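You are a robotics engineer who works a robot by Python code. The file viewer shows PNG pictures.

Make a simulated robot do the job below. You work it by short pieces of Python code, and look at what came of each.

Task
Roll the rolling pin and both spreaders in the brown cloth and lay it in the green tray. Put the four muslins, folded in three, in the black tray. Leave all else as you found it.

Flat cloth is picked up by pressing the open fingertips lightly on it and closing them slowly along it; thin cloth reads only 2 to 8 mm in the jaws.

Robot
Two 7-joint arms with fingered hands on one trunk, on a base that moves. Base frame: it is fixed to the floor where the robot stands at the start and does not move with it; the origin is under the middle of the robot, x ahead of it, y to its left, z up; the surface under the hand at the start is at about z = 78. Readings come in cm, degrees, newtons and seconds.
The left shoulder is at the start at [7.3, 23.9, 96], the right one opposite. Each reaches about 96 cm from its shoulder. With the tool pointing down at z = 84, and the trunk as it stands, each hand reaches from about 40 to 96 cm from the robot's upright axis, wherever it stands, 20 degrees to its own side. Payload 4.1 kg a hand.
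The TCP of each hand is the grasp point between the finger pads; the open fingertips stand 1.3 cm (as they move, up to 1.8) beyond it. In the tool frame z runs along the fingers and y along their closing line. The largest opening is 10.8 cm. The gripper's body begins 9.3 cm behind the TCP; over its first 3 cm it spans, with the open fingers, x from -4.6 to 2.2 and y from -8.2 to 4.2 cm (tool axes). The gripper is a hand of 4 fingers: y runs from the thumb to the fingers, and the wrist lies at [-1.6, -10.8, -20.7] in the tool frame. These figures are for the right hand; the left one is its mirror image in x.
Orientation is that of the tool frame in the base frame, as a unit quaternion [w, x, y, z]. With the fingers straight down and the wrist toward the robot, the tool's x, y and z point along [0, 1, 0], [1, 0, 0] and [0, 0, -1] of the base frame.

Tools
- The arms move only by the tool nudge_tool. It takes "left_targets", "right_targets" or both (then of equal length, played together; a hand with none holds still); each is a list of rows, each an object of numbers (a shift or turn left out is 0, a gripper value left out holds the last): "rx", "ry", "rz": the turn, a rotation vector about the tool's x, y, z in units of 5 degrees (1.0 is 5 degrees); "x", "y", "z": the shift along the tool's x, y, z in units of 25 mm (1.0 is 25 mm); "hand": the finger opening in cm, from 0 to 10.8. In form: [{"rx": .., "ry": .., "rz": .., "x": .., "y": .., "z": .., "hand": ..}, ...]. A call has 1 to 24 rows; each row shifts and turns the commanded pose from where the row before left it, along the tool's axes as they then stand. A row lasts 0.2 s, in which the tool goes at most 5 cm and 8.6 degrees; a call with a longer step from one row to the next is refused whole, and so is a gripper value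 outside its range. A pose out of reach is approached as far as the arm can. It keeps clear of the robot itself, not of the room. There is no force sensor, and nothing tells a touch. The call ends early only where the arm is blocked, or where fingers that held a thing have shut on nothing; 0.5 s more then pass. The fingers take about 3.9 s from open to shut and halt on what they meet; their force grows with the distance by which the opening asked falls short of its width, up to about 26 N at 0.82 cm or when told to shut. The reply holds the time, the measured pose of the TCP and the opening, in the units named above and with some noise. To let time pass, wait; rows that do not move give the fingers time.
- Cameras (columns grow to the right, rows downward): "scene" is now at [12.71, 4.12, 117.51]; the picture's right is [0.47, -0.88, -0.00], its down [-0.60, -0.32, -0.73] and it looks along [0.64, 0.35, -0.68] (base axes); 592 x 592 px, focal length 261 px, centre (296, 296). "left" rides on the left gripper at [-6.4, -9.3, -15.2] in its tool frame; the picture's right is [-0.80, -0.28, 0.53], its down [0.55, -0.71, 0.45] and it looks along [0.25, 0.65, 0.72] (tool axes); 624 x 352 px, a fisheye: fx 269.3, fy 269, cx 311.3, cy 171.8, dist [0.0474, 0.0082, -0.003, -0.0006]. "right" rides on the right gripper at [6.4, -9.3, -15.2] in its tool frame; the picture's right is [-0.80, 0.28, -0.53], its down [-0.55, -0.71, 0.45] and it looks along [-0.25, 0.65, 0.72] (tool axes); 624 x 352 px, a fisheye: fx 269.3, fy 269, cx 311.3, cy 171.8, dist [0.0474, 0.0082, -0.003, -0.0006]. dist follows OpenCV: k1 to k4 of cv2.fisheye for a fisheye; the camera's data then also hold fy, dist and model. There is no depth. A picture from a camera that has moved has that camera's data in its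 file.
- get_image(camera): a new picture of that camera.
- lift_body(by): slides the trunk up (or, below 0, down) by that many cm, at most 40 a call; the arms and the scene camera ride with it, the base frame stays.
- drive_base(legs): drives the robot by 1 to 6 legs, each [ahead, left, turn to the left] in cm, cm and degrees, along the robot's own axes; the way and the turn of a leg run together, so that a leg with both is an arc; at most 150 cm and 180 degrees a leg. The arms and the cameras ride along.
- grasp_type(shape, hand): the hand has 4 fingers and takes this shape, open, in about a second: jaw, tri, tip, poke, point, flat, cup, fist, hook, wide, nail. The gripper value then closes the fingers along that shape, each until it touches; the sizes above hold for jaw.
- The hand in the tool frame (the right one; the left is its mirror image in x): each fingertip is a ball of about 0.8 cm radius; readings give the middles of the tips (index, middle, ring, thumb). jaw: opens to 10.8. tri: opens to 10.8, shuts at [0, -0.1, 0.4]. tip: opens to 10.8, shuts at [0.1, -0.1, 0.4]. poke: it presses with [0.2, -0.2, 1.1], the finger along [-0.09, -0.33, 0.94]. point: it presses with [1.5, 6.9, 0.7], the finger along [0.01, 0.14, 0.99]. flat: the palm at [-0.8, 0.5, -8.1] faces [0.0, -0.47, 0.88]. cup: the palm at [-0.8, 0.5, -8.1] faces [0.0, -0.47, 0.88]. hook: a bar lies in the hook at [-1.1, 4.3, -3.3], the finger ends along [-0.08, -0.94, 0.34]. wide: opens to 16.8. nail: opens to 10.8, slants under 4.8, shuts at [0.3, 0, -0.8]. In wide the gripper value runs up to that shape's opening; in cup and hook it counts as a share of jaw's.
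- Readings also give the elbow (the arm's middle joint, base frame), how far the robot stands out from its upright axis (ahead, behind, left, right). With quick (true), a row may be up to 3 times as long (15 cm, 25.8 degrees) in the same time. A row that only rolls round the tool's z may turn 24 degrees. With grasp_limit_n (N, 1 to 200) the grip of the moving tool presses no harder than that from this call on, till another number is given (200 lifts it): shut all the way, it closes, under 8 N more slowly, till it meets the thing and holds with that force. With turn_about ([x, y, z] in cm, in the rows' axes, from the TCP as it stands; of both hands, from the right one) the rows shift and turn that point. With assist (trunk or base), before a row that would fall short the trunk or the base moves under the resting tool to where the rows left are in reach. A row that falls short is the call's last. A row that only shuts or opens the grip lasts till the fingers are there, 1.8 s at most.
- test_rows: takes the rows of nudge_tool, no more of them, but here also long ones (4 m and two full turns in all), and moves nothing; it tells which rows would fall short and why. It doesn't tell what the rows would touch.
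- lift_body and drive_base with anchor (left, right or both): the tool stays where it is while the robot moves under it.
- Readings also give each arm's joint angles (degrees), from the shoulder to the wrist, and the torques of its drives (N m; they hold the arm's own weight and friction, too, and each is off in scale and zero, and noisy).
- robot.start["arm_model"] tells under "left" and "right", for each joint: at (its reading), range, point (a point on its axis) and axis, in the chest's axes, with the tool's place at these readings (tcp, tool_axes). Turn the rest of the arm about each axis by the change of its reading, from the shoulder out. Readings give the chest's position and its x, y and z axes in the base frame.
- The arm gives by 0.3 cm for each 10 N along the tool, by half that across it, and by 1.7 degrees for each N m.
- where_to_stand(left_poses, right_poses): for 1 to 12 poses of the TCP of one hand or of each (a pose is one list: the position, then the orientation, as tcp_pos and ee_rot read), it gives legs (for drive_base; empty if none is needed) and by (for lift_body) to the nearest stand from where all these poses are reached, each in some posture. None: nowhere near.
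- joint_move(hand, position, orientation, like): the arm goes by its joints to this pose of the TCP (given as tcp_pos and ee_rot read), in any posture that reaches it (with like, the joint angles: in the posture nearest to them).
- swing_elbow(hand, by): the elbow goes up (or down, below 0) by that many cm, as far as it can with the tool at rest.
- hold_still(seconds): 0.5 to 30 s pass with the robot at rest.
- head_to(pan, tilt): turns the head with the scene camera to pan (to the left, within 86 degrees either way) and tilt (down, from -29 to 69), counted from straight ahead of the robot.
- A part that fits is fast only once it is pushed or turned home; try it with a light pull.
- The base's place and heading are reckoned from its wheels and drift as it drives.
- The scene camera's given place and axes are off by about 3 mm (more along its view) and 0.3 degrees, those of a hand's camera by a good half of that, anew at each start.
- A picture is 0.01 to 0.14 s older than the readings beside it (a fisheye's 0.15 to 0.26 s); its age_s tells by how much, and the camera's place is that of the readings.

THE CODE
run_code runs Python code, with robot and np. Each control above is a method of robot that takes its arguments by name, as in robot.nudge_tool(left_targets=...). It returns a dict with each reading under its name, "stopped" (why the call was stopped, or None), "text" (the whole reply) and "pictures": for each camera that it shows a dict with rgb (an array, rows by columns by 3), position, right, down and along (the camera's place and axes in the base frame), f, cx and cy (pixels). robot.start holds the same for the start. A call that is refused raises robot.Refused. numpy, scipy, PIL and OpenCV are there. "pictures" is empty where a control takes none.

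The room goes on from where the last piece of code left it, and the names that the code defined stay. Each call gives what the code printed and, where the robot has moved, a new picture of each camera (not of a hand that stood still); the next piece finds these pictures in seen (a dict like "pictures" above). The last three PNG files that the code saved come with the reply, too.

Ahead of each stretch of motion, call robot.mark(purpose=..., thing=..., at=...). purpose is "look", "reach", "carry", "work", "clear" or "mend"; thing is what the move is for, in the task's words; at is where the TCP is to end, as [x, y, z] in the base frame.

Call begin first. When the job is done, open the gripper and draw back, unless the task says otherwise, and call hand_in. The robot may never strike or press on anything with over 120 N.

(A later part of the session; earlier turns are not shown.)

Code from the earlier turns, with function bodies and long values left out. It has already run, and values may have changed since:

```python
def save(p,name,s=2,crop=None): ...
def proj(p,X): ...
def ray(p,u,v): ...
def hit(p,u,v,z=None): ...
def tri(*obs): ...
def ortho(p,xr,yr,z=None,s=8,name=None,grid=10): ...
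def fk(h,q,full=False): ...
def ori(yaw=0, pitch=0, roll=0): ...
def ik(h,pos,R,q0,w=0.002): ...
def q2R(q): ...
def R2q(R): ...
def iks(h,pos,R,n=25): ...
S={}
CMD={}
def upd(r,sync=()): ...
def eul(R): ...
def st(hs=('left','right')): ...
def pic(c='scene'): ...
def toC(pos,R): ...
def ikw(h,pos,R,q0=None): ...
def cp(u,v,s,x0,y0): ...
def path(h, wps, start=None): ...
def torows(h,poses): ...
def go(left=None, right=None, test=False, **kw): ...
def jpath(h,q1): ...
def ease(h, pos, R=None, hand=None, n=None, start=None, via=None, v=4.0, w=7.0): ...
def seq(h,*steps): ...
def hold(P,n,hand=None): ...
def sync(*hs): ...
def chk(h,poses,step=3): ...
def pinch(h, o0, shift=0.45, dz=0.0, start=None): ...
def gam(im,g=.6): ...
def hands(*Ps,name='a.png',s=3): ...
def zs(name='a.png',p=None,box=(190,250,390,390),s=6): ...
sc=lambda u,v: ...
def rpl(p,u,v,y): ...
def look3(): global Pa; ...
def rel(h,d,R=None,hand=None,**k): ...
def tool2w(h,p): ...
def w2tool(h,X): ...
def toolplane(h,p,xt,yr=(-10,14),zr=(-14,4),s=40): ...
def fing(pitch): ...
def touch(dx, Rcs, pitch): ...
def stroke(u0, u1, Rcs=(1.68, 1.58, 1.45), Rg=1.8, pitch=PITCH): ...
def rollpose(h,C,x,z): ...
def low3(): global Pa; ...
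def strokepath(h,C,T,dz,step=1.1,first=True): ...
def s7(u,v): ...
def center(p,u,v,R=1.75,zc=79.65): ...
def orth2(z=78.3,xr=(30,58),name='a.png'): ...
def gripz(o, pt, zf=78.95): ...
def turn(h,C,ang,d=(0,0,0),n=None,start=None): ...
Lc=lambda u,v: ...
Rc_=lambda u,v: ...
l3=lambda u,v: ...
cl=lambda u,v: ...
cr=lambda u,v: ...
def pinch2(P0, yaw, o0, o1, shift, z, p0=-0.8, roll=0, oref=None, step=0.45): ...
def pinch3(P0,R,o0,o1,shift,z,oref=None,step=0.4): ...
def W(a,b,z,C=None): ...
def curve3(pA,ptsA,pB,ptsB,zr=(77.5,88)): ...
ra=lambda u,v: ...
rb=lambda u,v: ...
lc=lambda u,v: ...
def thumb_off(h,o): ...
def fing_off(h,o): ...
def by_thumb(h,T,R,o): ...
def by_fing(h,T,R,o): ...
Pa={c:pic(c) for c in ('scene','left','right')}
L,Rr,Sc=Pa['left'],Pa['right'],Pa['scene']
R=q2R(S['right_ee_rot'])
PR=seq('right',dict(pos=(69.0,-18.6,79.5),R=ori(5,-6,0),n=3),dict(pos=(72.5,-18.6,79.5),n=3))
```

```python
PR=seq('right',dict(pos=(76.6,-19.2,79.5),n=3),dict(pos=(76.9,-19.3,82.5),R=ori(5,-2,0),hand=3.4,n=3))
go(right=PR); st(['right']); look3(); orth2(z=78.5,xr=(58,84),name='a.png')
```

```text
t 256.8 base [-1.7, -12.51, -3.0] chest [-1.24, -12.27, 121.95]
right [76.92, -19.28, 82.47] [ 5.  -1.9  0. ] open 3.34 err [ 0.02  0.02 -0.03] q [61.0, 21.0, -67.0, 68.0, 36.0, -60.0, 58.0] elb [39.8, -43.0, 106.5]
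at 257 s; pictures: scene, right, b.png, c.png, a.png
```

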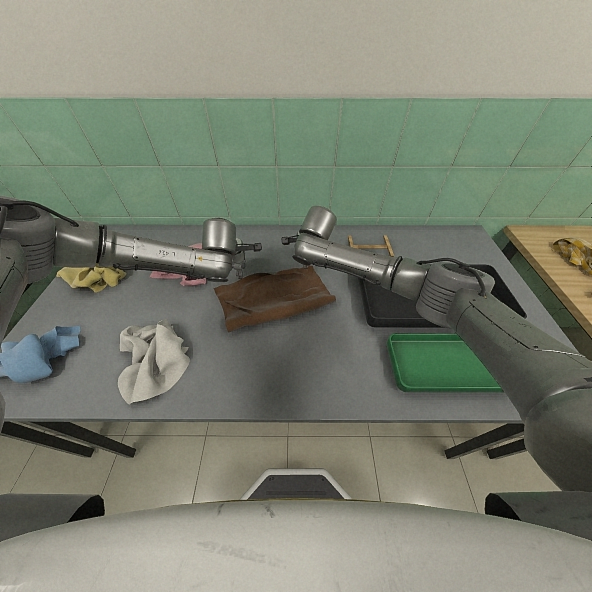

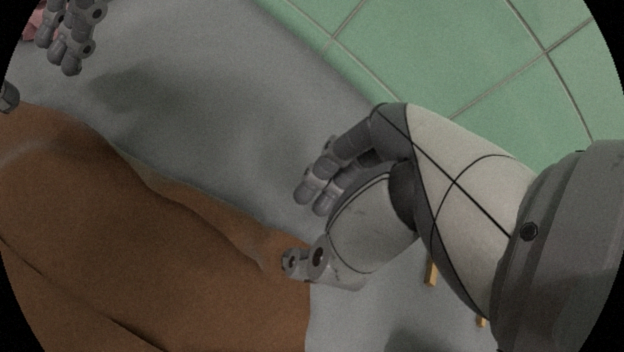

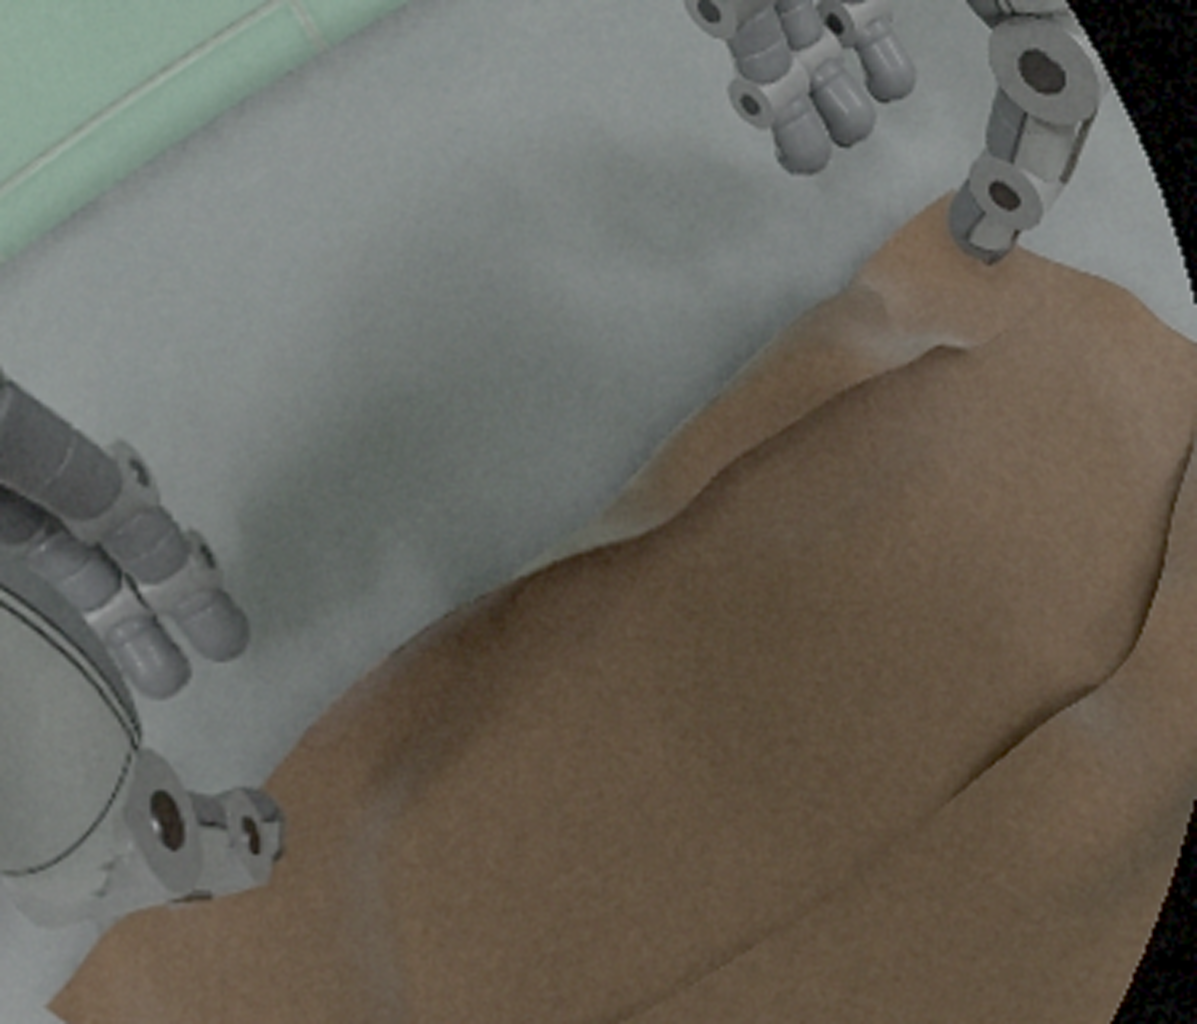

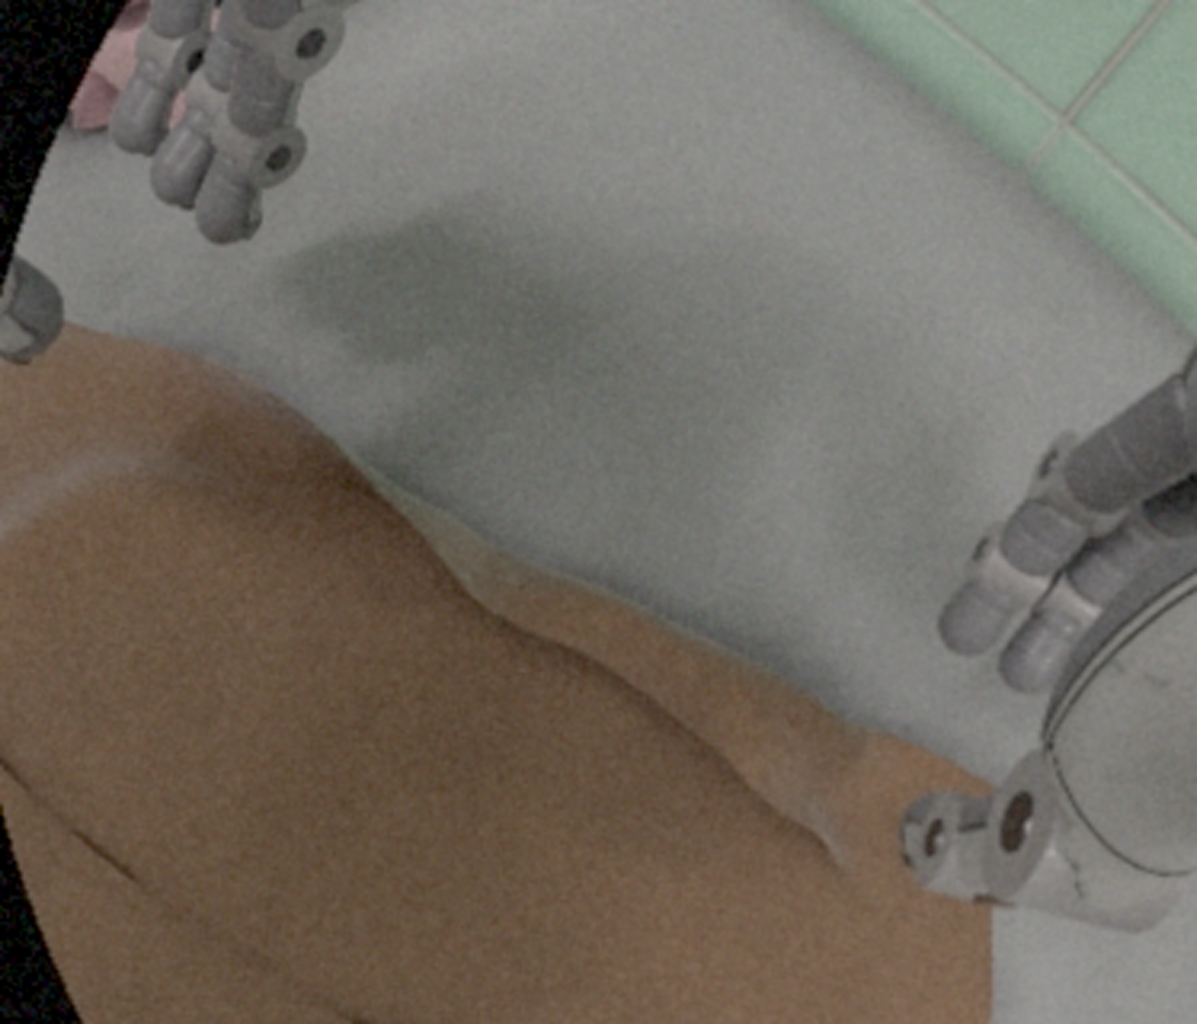

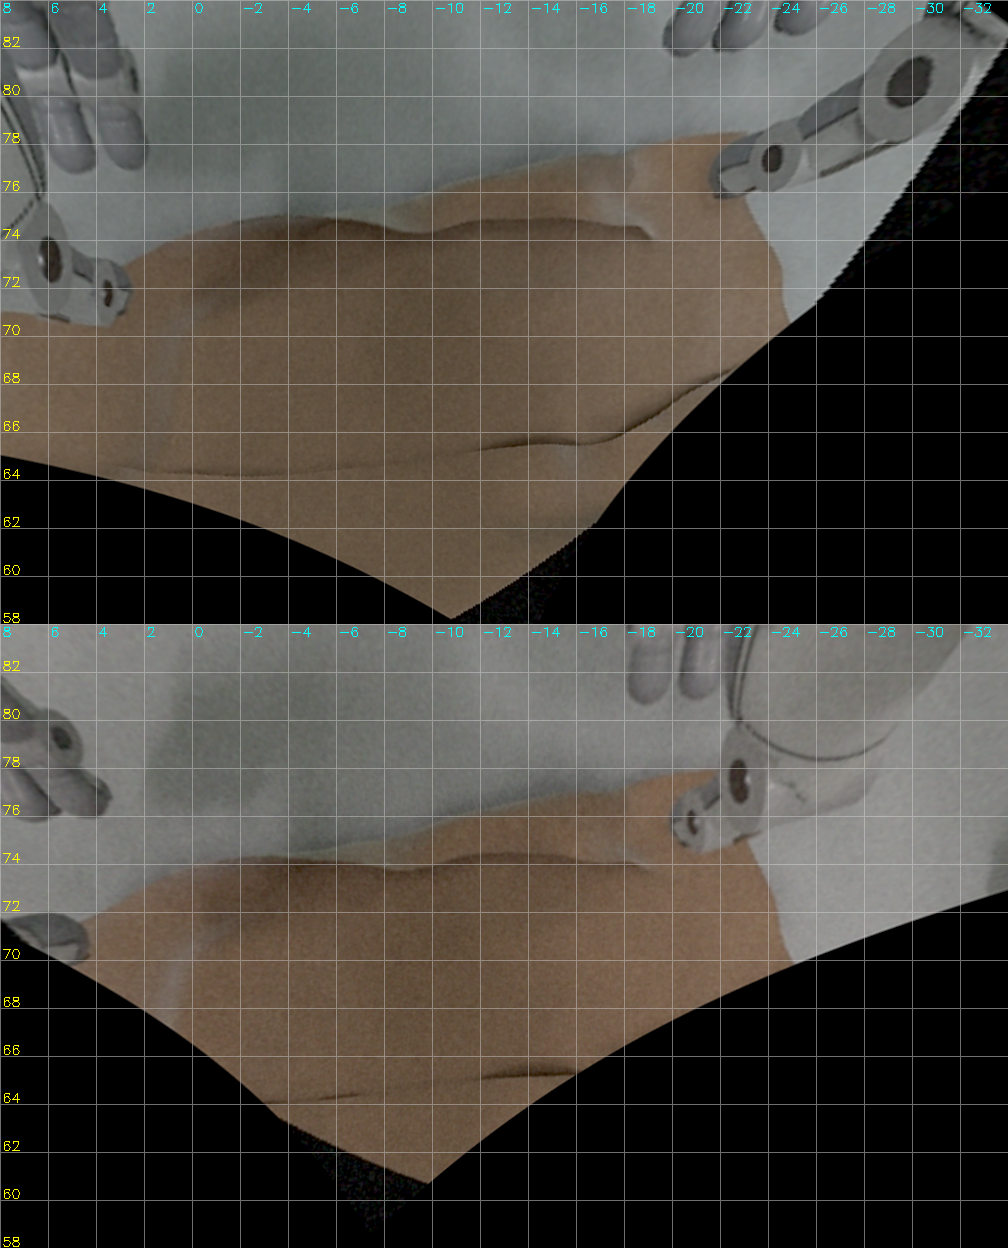

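```python
robot.mark(purpose='reach',thing='brown cloth',at=[75,-19.8,79.2])
RL=ori(17,1.3,0); RRr=ori(12,1.0,0)
PL0=by_fing('left',(71.3,3.9,79),RL,4); PR0=by_fing('right',(79.0,-18.8,79),RRr,4)
print(PL0,PR0)
PL=seq('left',dict(pos=[*PL0[:2],81.5],R=RL,hand=4,n=3),dict(pos=[*PL0[:2],79.05],n=3))
PR=seq('right',dict(pos=[*PR0[:2],81.5],R=RRr,hand=4,n=3),dict(pos=[*PR0[:2],79.1],n=3))
go(PL,PR,grasp_limit_n=4); st(); Pc={c:pic(c) for c in ('left','right')}
go(hold(pinch3(PL0,RL,4,0,0.45,79.05,step=0.36),2),hold(pinch3(PR0,RRr,4,0,0.45,79.1,step=0.36),2)); st(); print(S['left_fingertips'],S['right_fingertips'])
look3(); hands(Pc,Pa)
```

```text
[68.65216591  3.09047588 79.35727486] [ 76.29355397 -19.37527286  79.37176739]
t 258.5 base [-1.7, -12.51, -3.0] chest [-1.44, -12.27, 121.99]
left [68.62, 3.08, 79.38] [17.2  1.2 -0.1] open 3.97 err [-0.03 -0.01  0.33] q [70.0, 46.0, -101.0, 98.0, 30.0, -65.0, 115.0] elb [42.0, 27.7, 115.7]
right [76.35, -19.38, 79.39] [12.   1.1 -0. ] open 3.99 err [ 0.06 -0.    0.29] q [58.0, 22.0, -68.0, 68.0, 33.0, -52.0, 53.0] elb [38.6, -44.0, 104.6]
t 262.0 base [-1.7, -12.51, -3.0] chest [-1.35, -12.27, 121.95]
left [67.02, 2.51, 79.25] [17.2  1.4 -0.2] open 2.09 err [ 0.09 -0.05  0.2 ] q [69.0, 46.0, -101.0, 101.0, 29.0, -68.0, 116.0] elb [41.7, 28.0, 115.3]
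right [74.66, -19.72, 79.25] [11.9  1.1 -0.1] open 1.67 err [0.13 0.03 0.15] q [56.0, 24.0, -68.0, 73.0, 30.0, -54.0, 55.0] elb [37.7, -45.6, 103.8]
[[-0.76, 1.59, 0.32], [0.97, 1.71, 0.34], [2.8, 1.27, -0.01], [-0.02, -1.28, 0.07]] [[0.87, 1.38, 0.25], [-0.98, 1.41, 0.44], [-2.78, 1.17, 0.11], [0.08, -1.11, 0.03]]
at 262 s; pictures: scene, right, left, b.png, c.png, a.png
```

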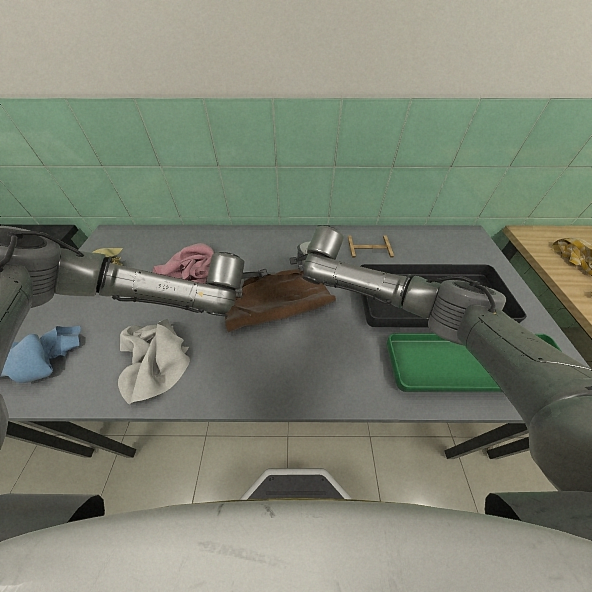

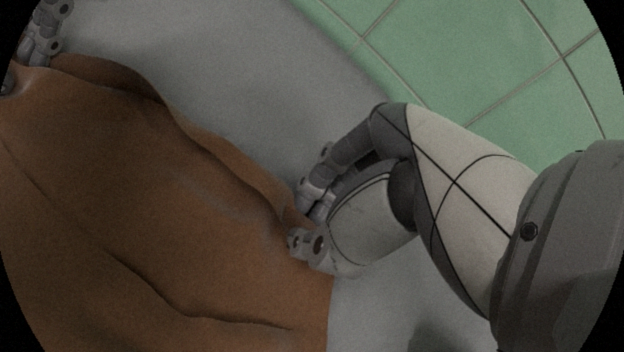

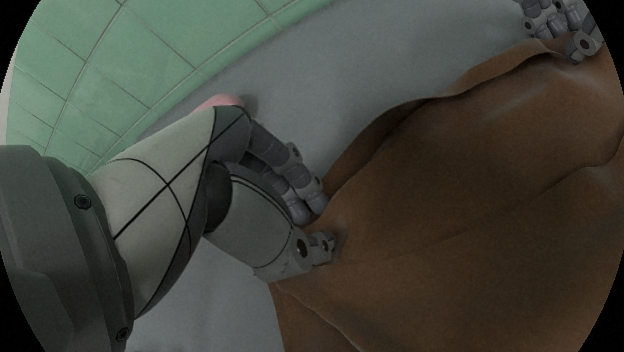

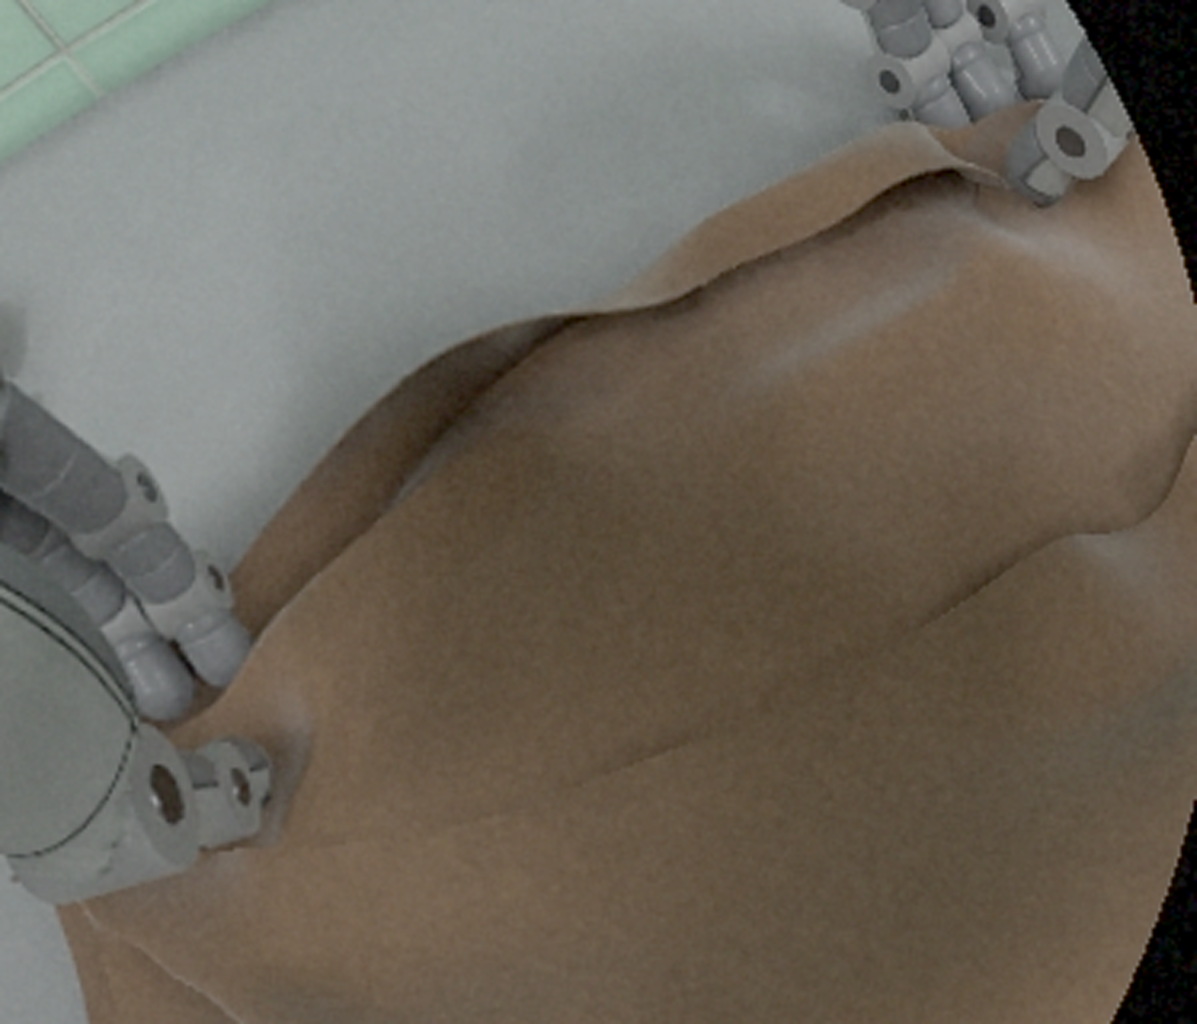

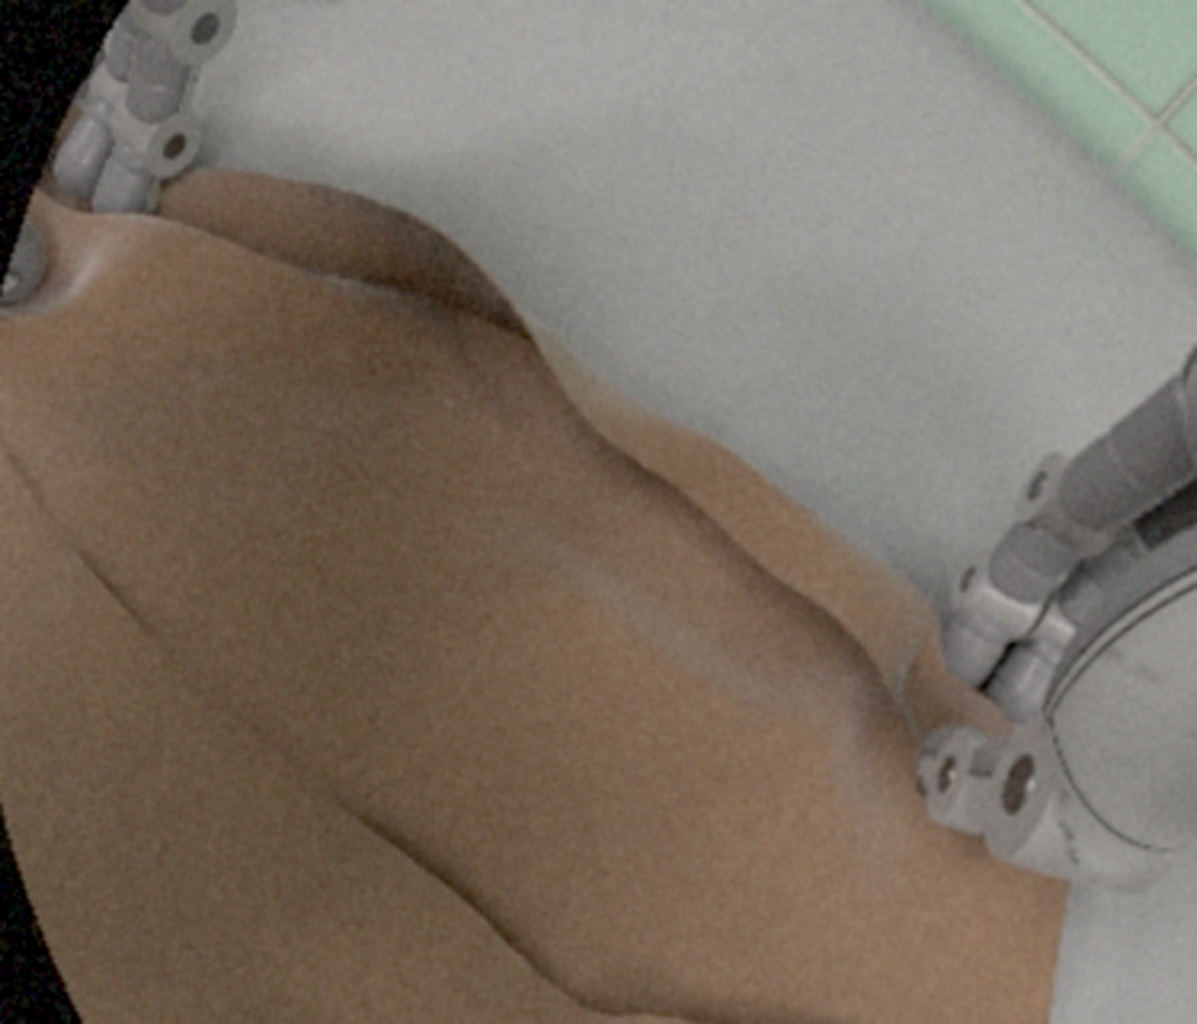

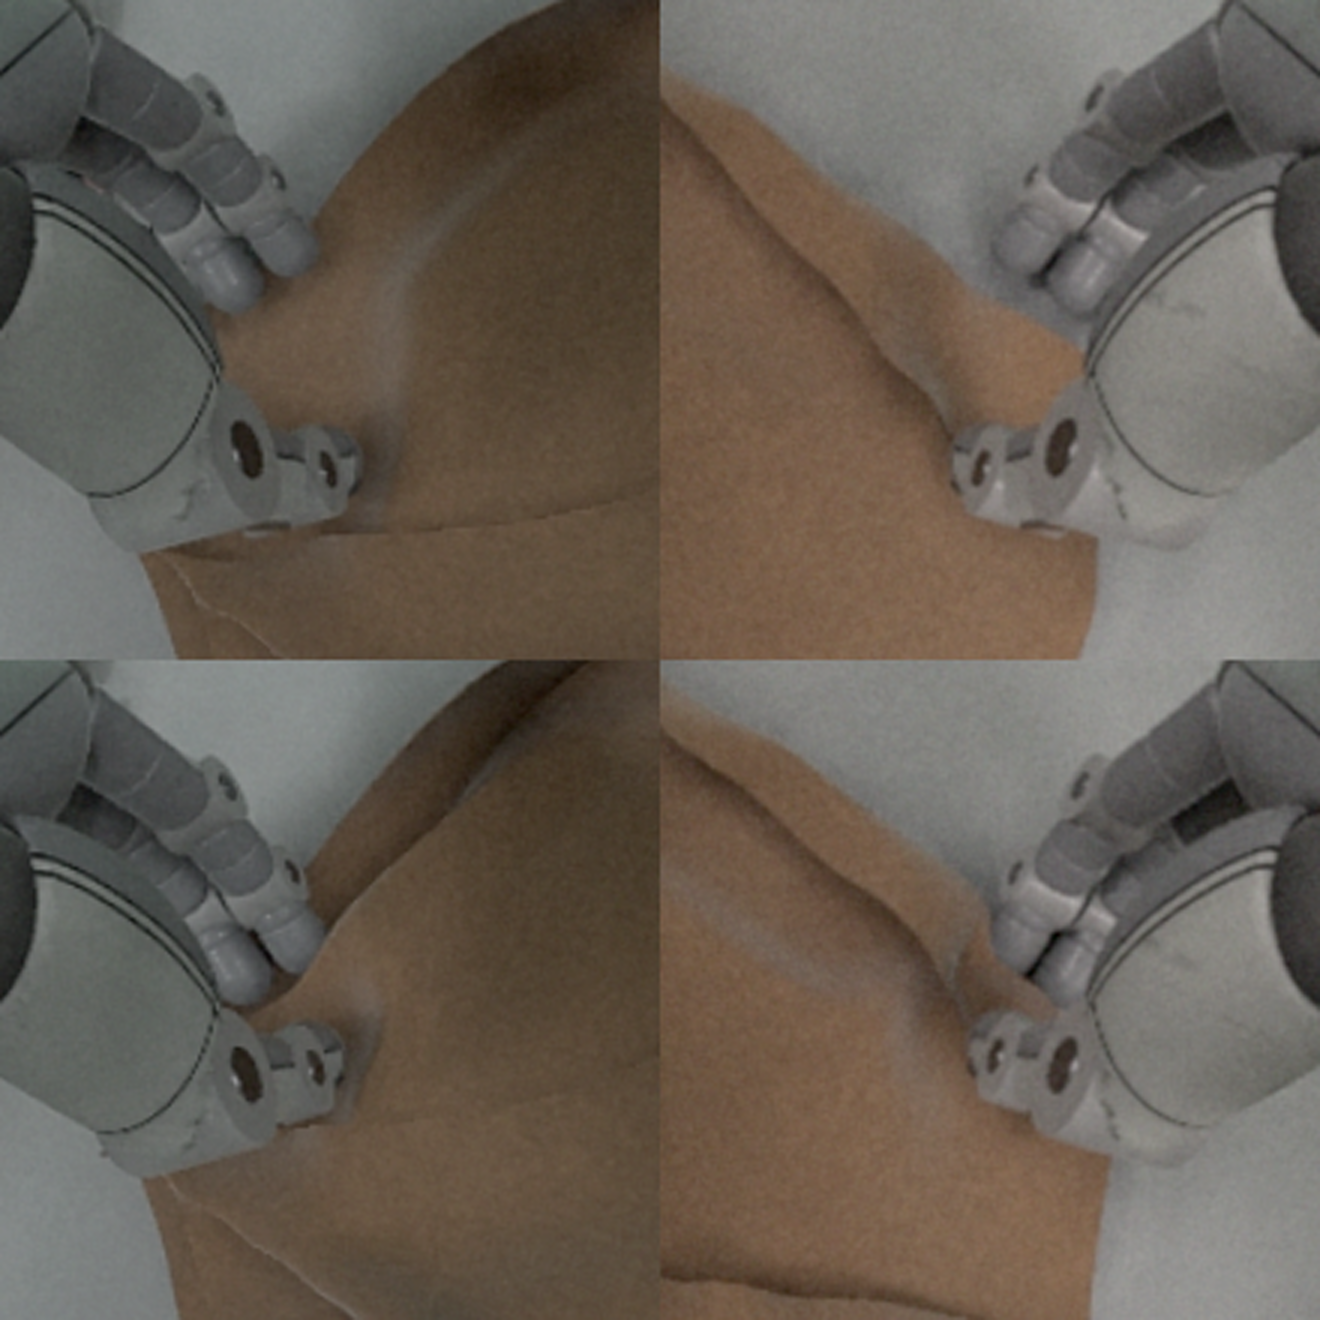

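```python
PL=hold(seq('left',dict(pos=[*CMD['left'][0][:2],79.3],R=ori(17,-2.5,0),hand=0,n=2)),3)
PR=hold(seq('right',dict(pos=[*CMD['right'][0][:2],79.3],R=ori(12,-2.5,0),hand=0,n=2)),3)
go(PL,PR); st(); print(S['left_fingertips'],S['right_fingertips'])
Pc=Pa; look3(); hands(Pc,Pa)
```

```text
STOPPED: stopped in row 5 (left hand): the held thing left the tool; the commanded pose is now the measured one
STOPPED stopped in row 5 (left hand): the held thing left the tool; the commanded pose is now the measured one
t 263.8 base [-1.7, -12.51, -3.0] chest [-1.31, -12.27, 122.05]
left [67.02, 2.55, 79.5] [17.2 -2.5 -0.1] open 0.0 err [0. 0. 0.] q [70.0, 46.0, -101.0, 100.0, 35.0, -65.0, 113.0] elb [42.0, 27.9, 116.3]
right [74.6, -19.71, 79.3] [12.  -2.1 -0.1] open 1.56 err [0. 0. 0.] q [58.0, 23.0, -68.0, 71.0, 35.0, -56.0, 53.0] elb [38.4, -44.8, 104.7]
[[-0.91, 0.54, 0.51], [0.91, 0.35, 0.61], [2.78, 0.02, -0.04], [-0.07, -1.05, 0.44]] [[0.81, 1.28, 0.32], [-1.01, 1.36, 0.4], [-2.8, 0.95, 0.09], [0.08, -1.11, 0.03]]
at 264 s; pictures: scene, right, left, b.png, c.png, a.png
```

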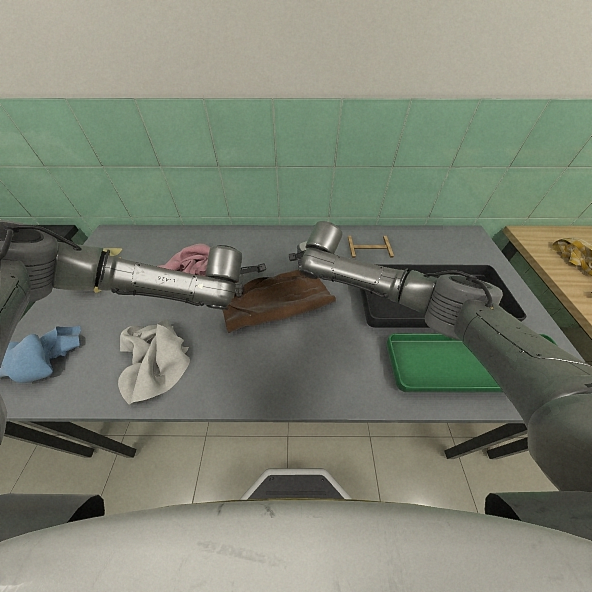

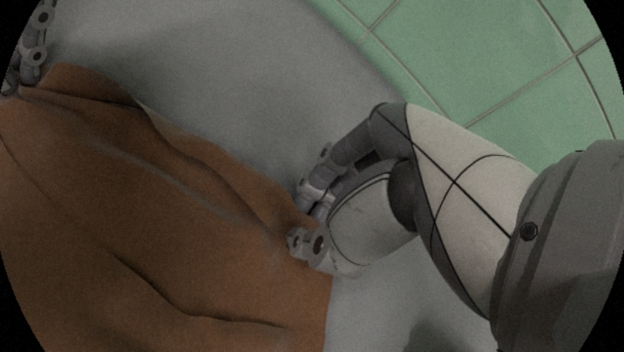

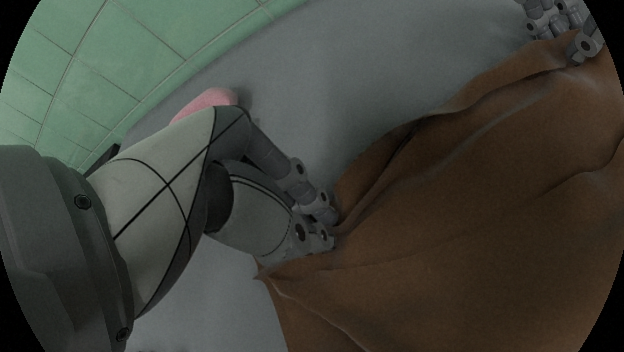

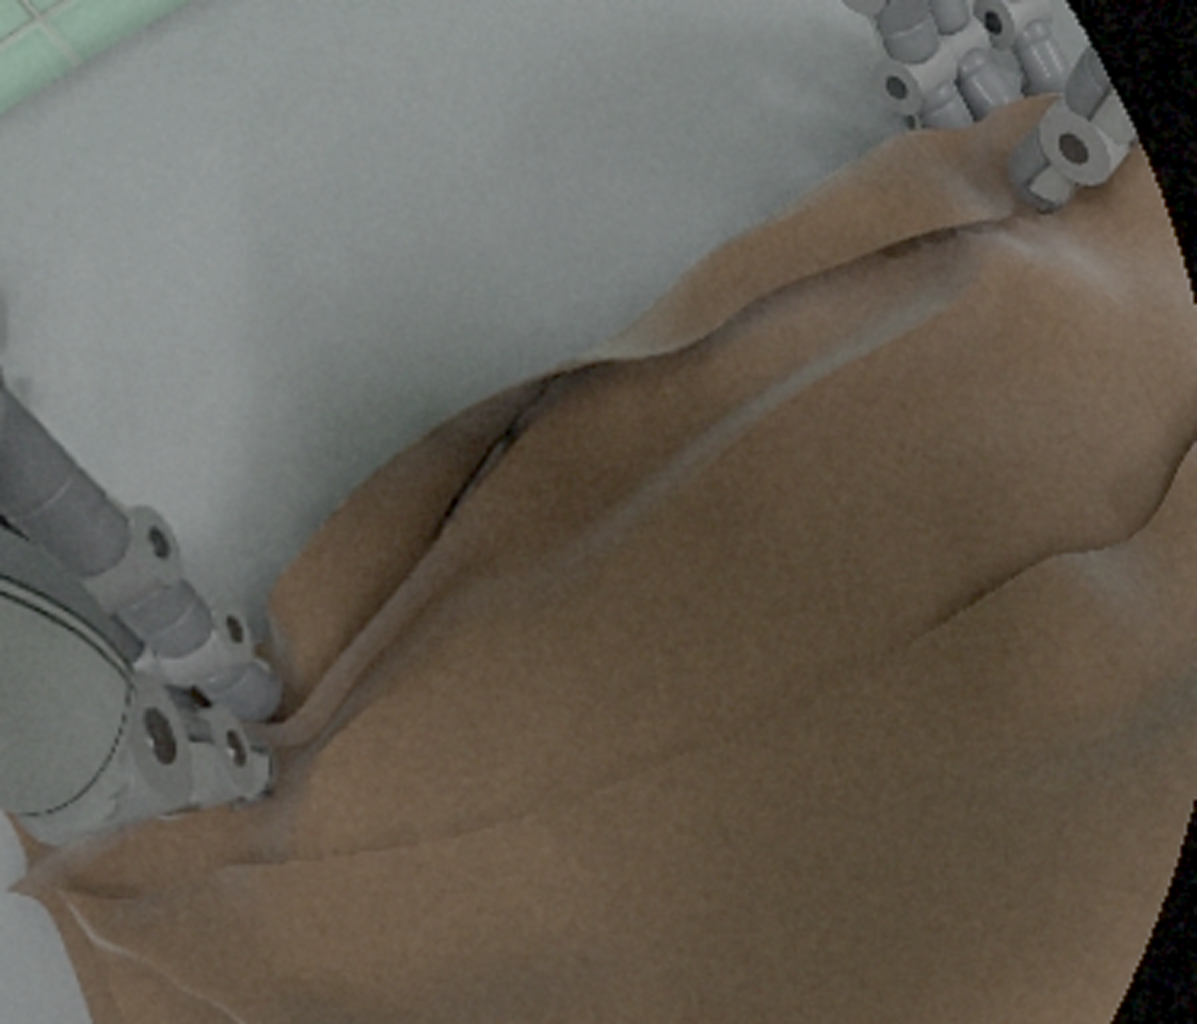

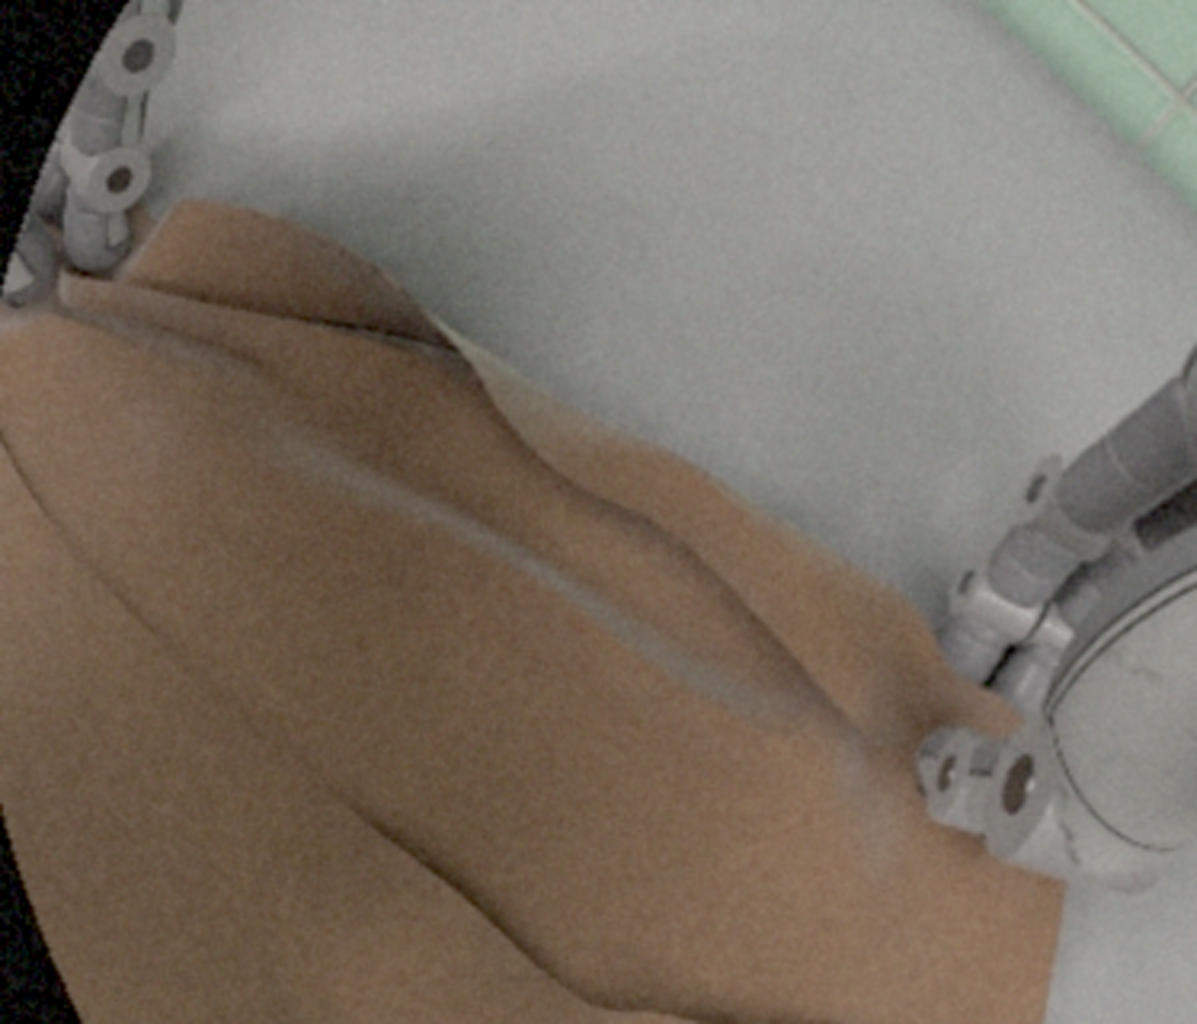

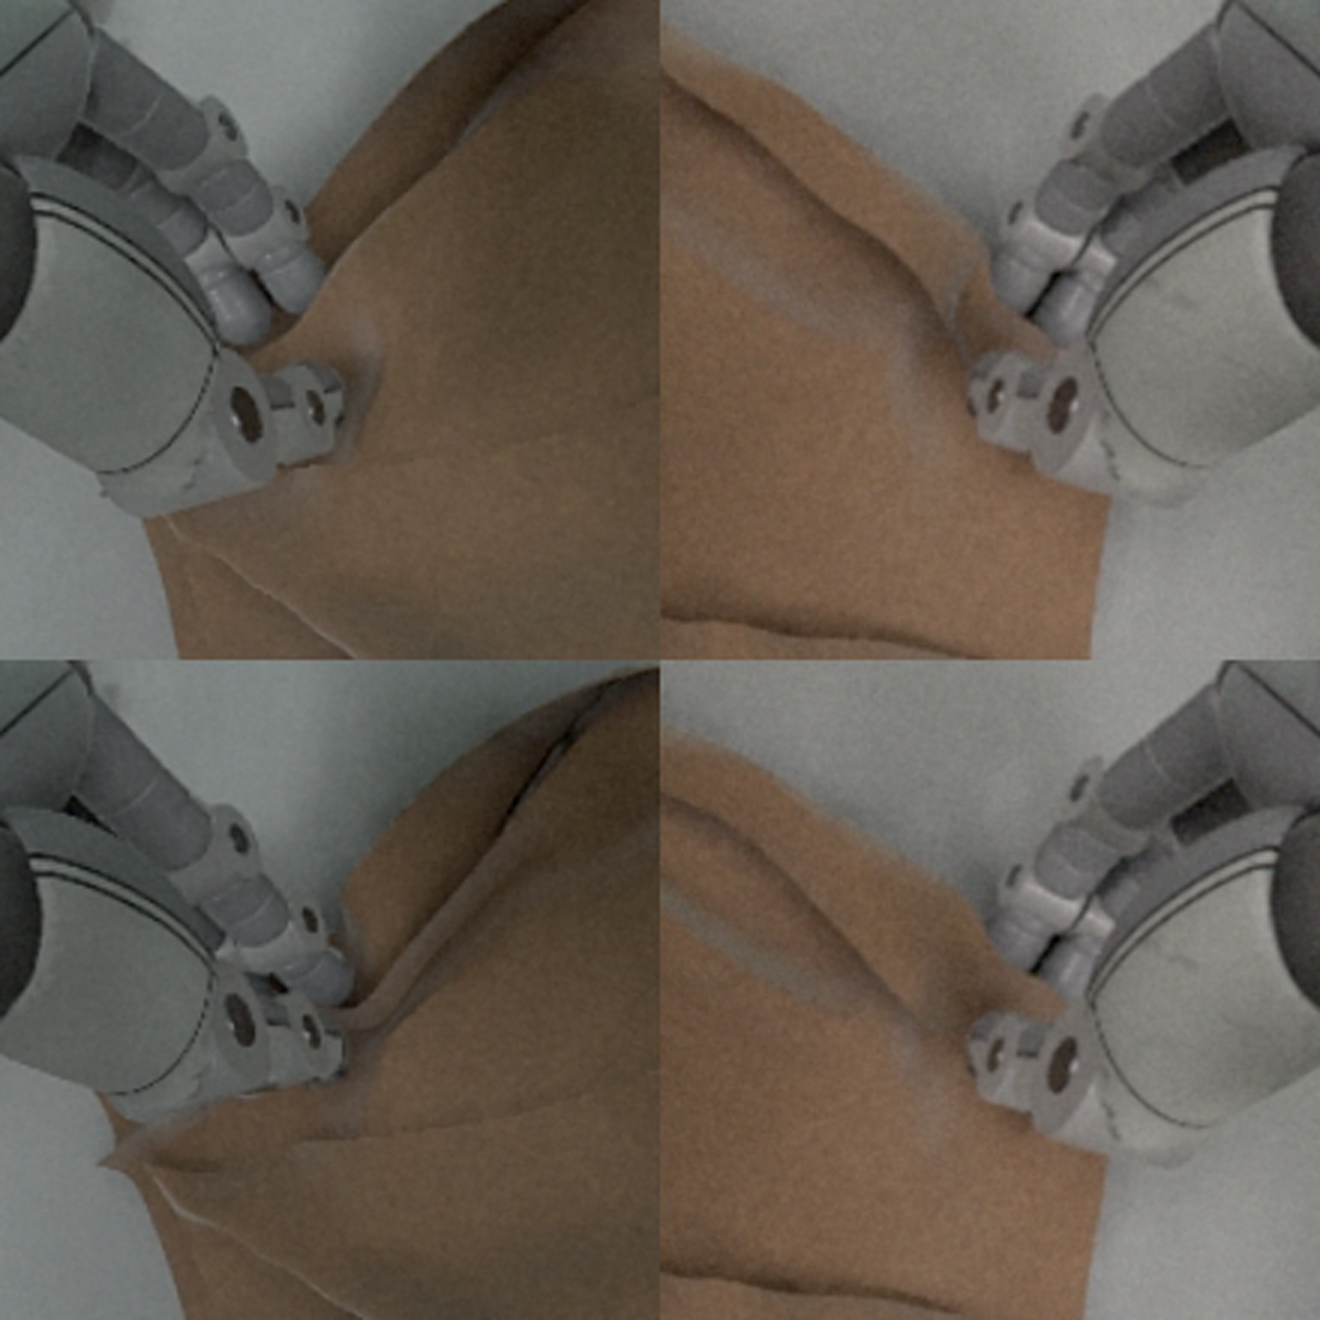

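```python
PR=hold(seq('right',dict(pos=[*CMD['right'][0][:2],79.45],R=ori(12,-6,0),hand=0,n=2)),3)
go(right=PR); st(['right']); print(S['right_fingertips'])
Pc={c:pic(c) for c in ('left','right')}
if S['right_opening']<0.5:
    robot.mark(purpose='work',thing='brown cloth',at=[53,-10,81])
    go(seq('left',rel('left',(-0.6,0,2.2),n=3,hand=0)),seq('right',rel('right',(-0.6,0,2.2),n=3,hand=0))); st(); print(S['left_fingertips'],S['right_fingertips'])
look3(); hands(Pc,Pa)
```

```text
t 265.3 base [-1.7, -12.51, -3.0] chest [-1.3, -12.27, 122.05]
right [74.62, -19.73, 79.46] [12.  -6.  -0.1] open 1.56 err [ 0.02 -0.02  0.01] q [60.0, 22.0, -68.0, 68.0, 41.0, -58.0, 49.0] elb [39.2, -43.8, 105.7]
[[0.81, 1.28, 0.32], [-1.01, 1.36, 0.4], [-2.8, 0.95, 0.09], [0.08, -1.11, 0.03]]
at 265 s; pictures: scene, right, b.png, c.png, a.png
```

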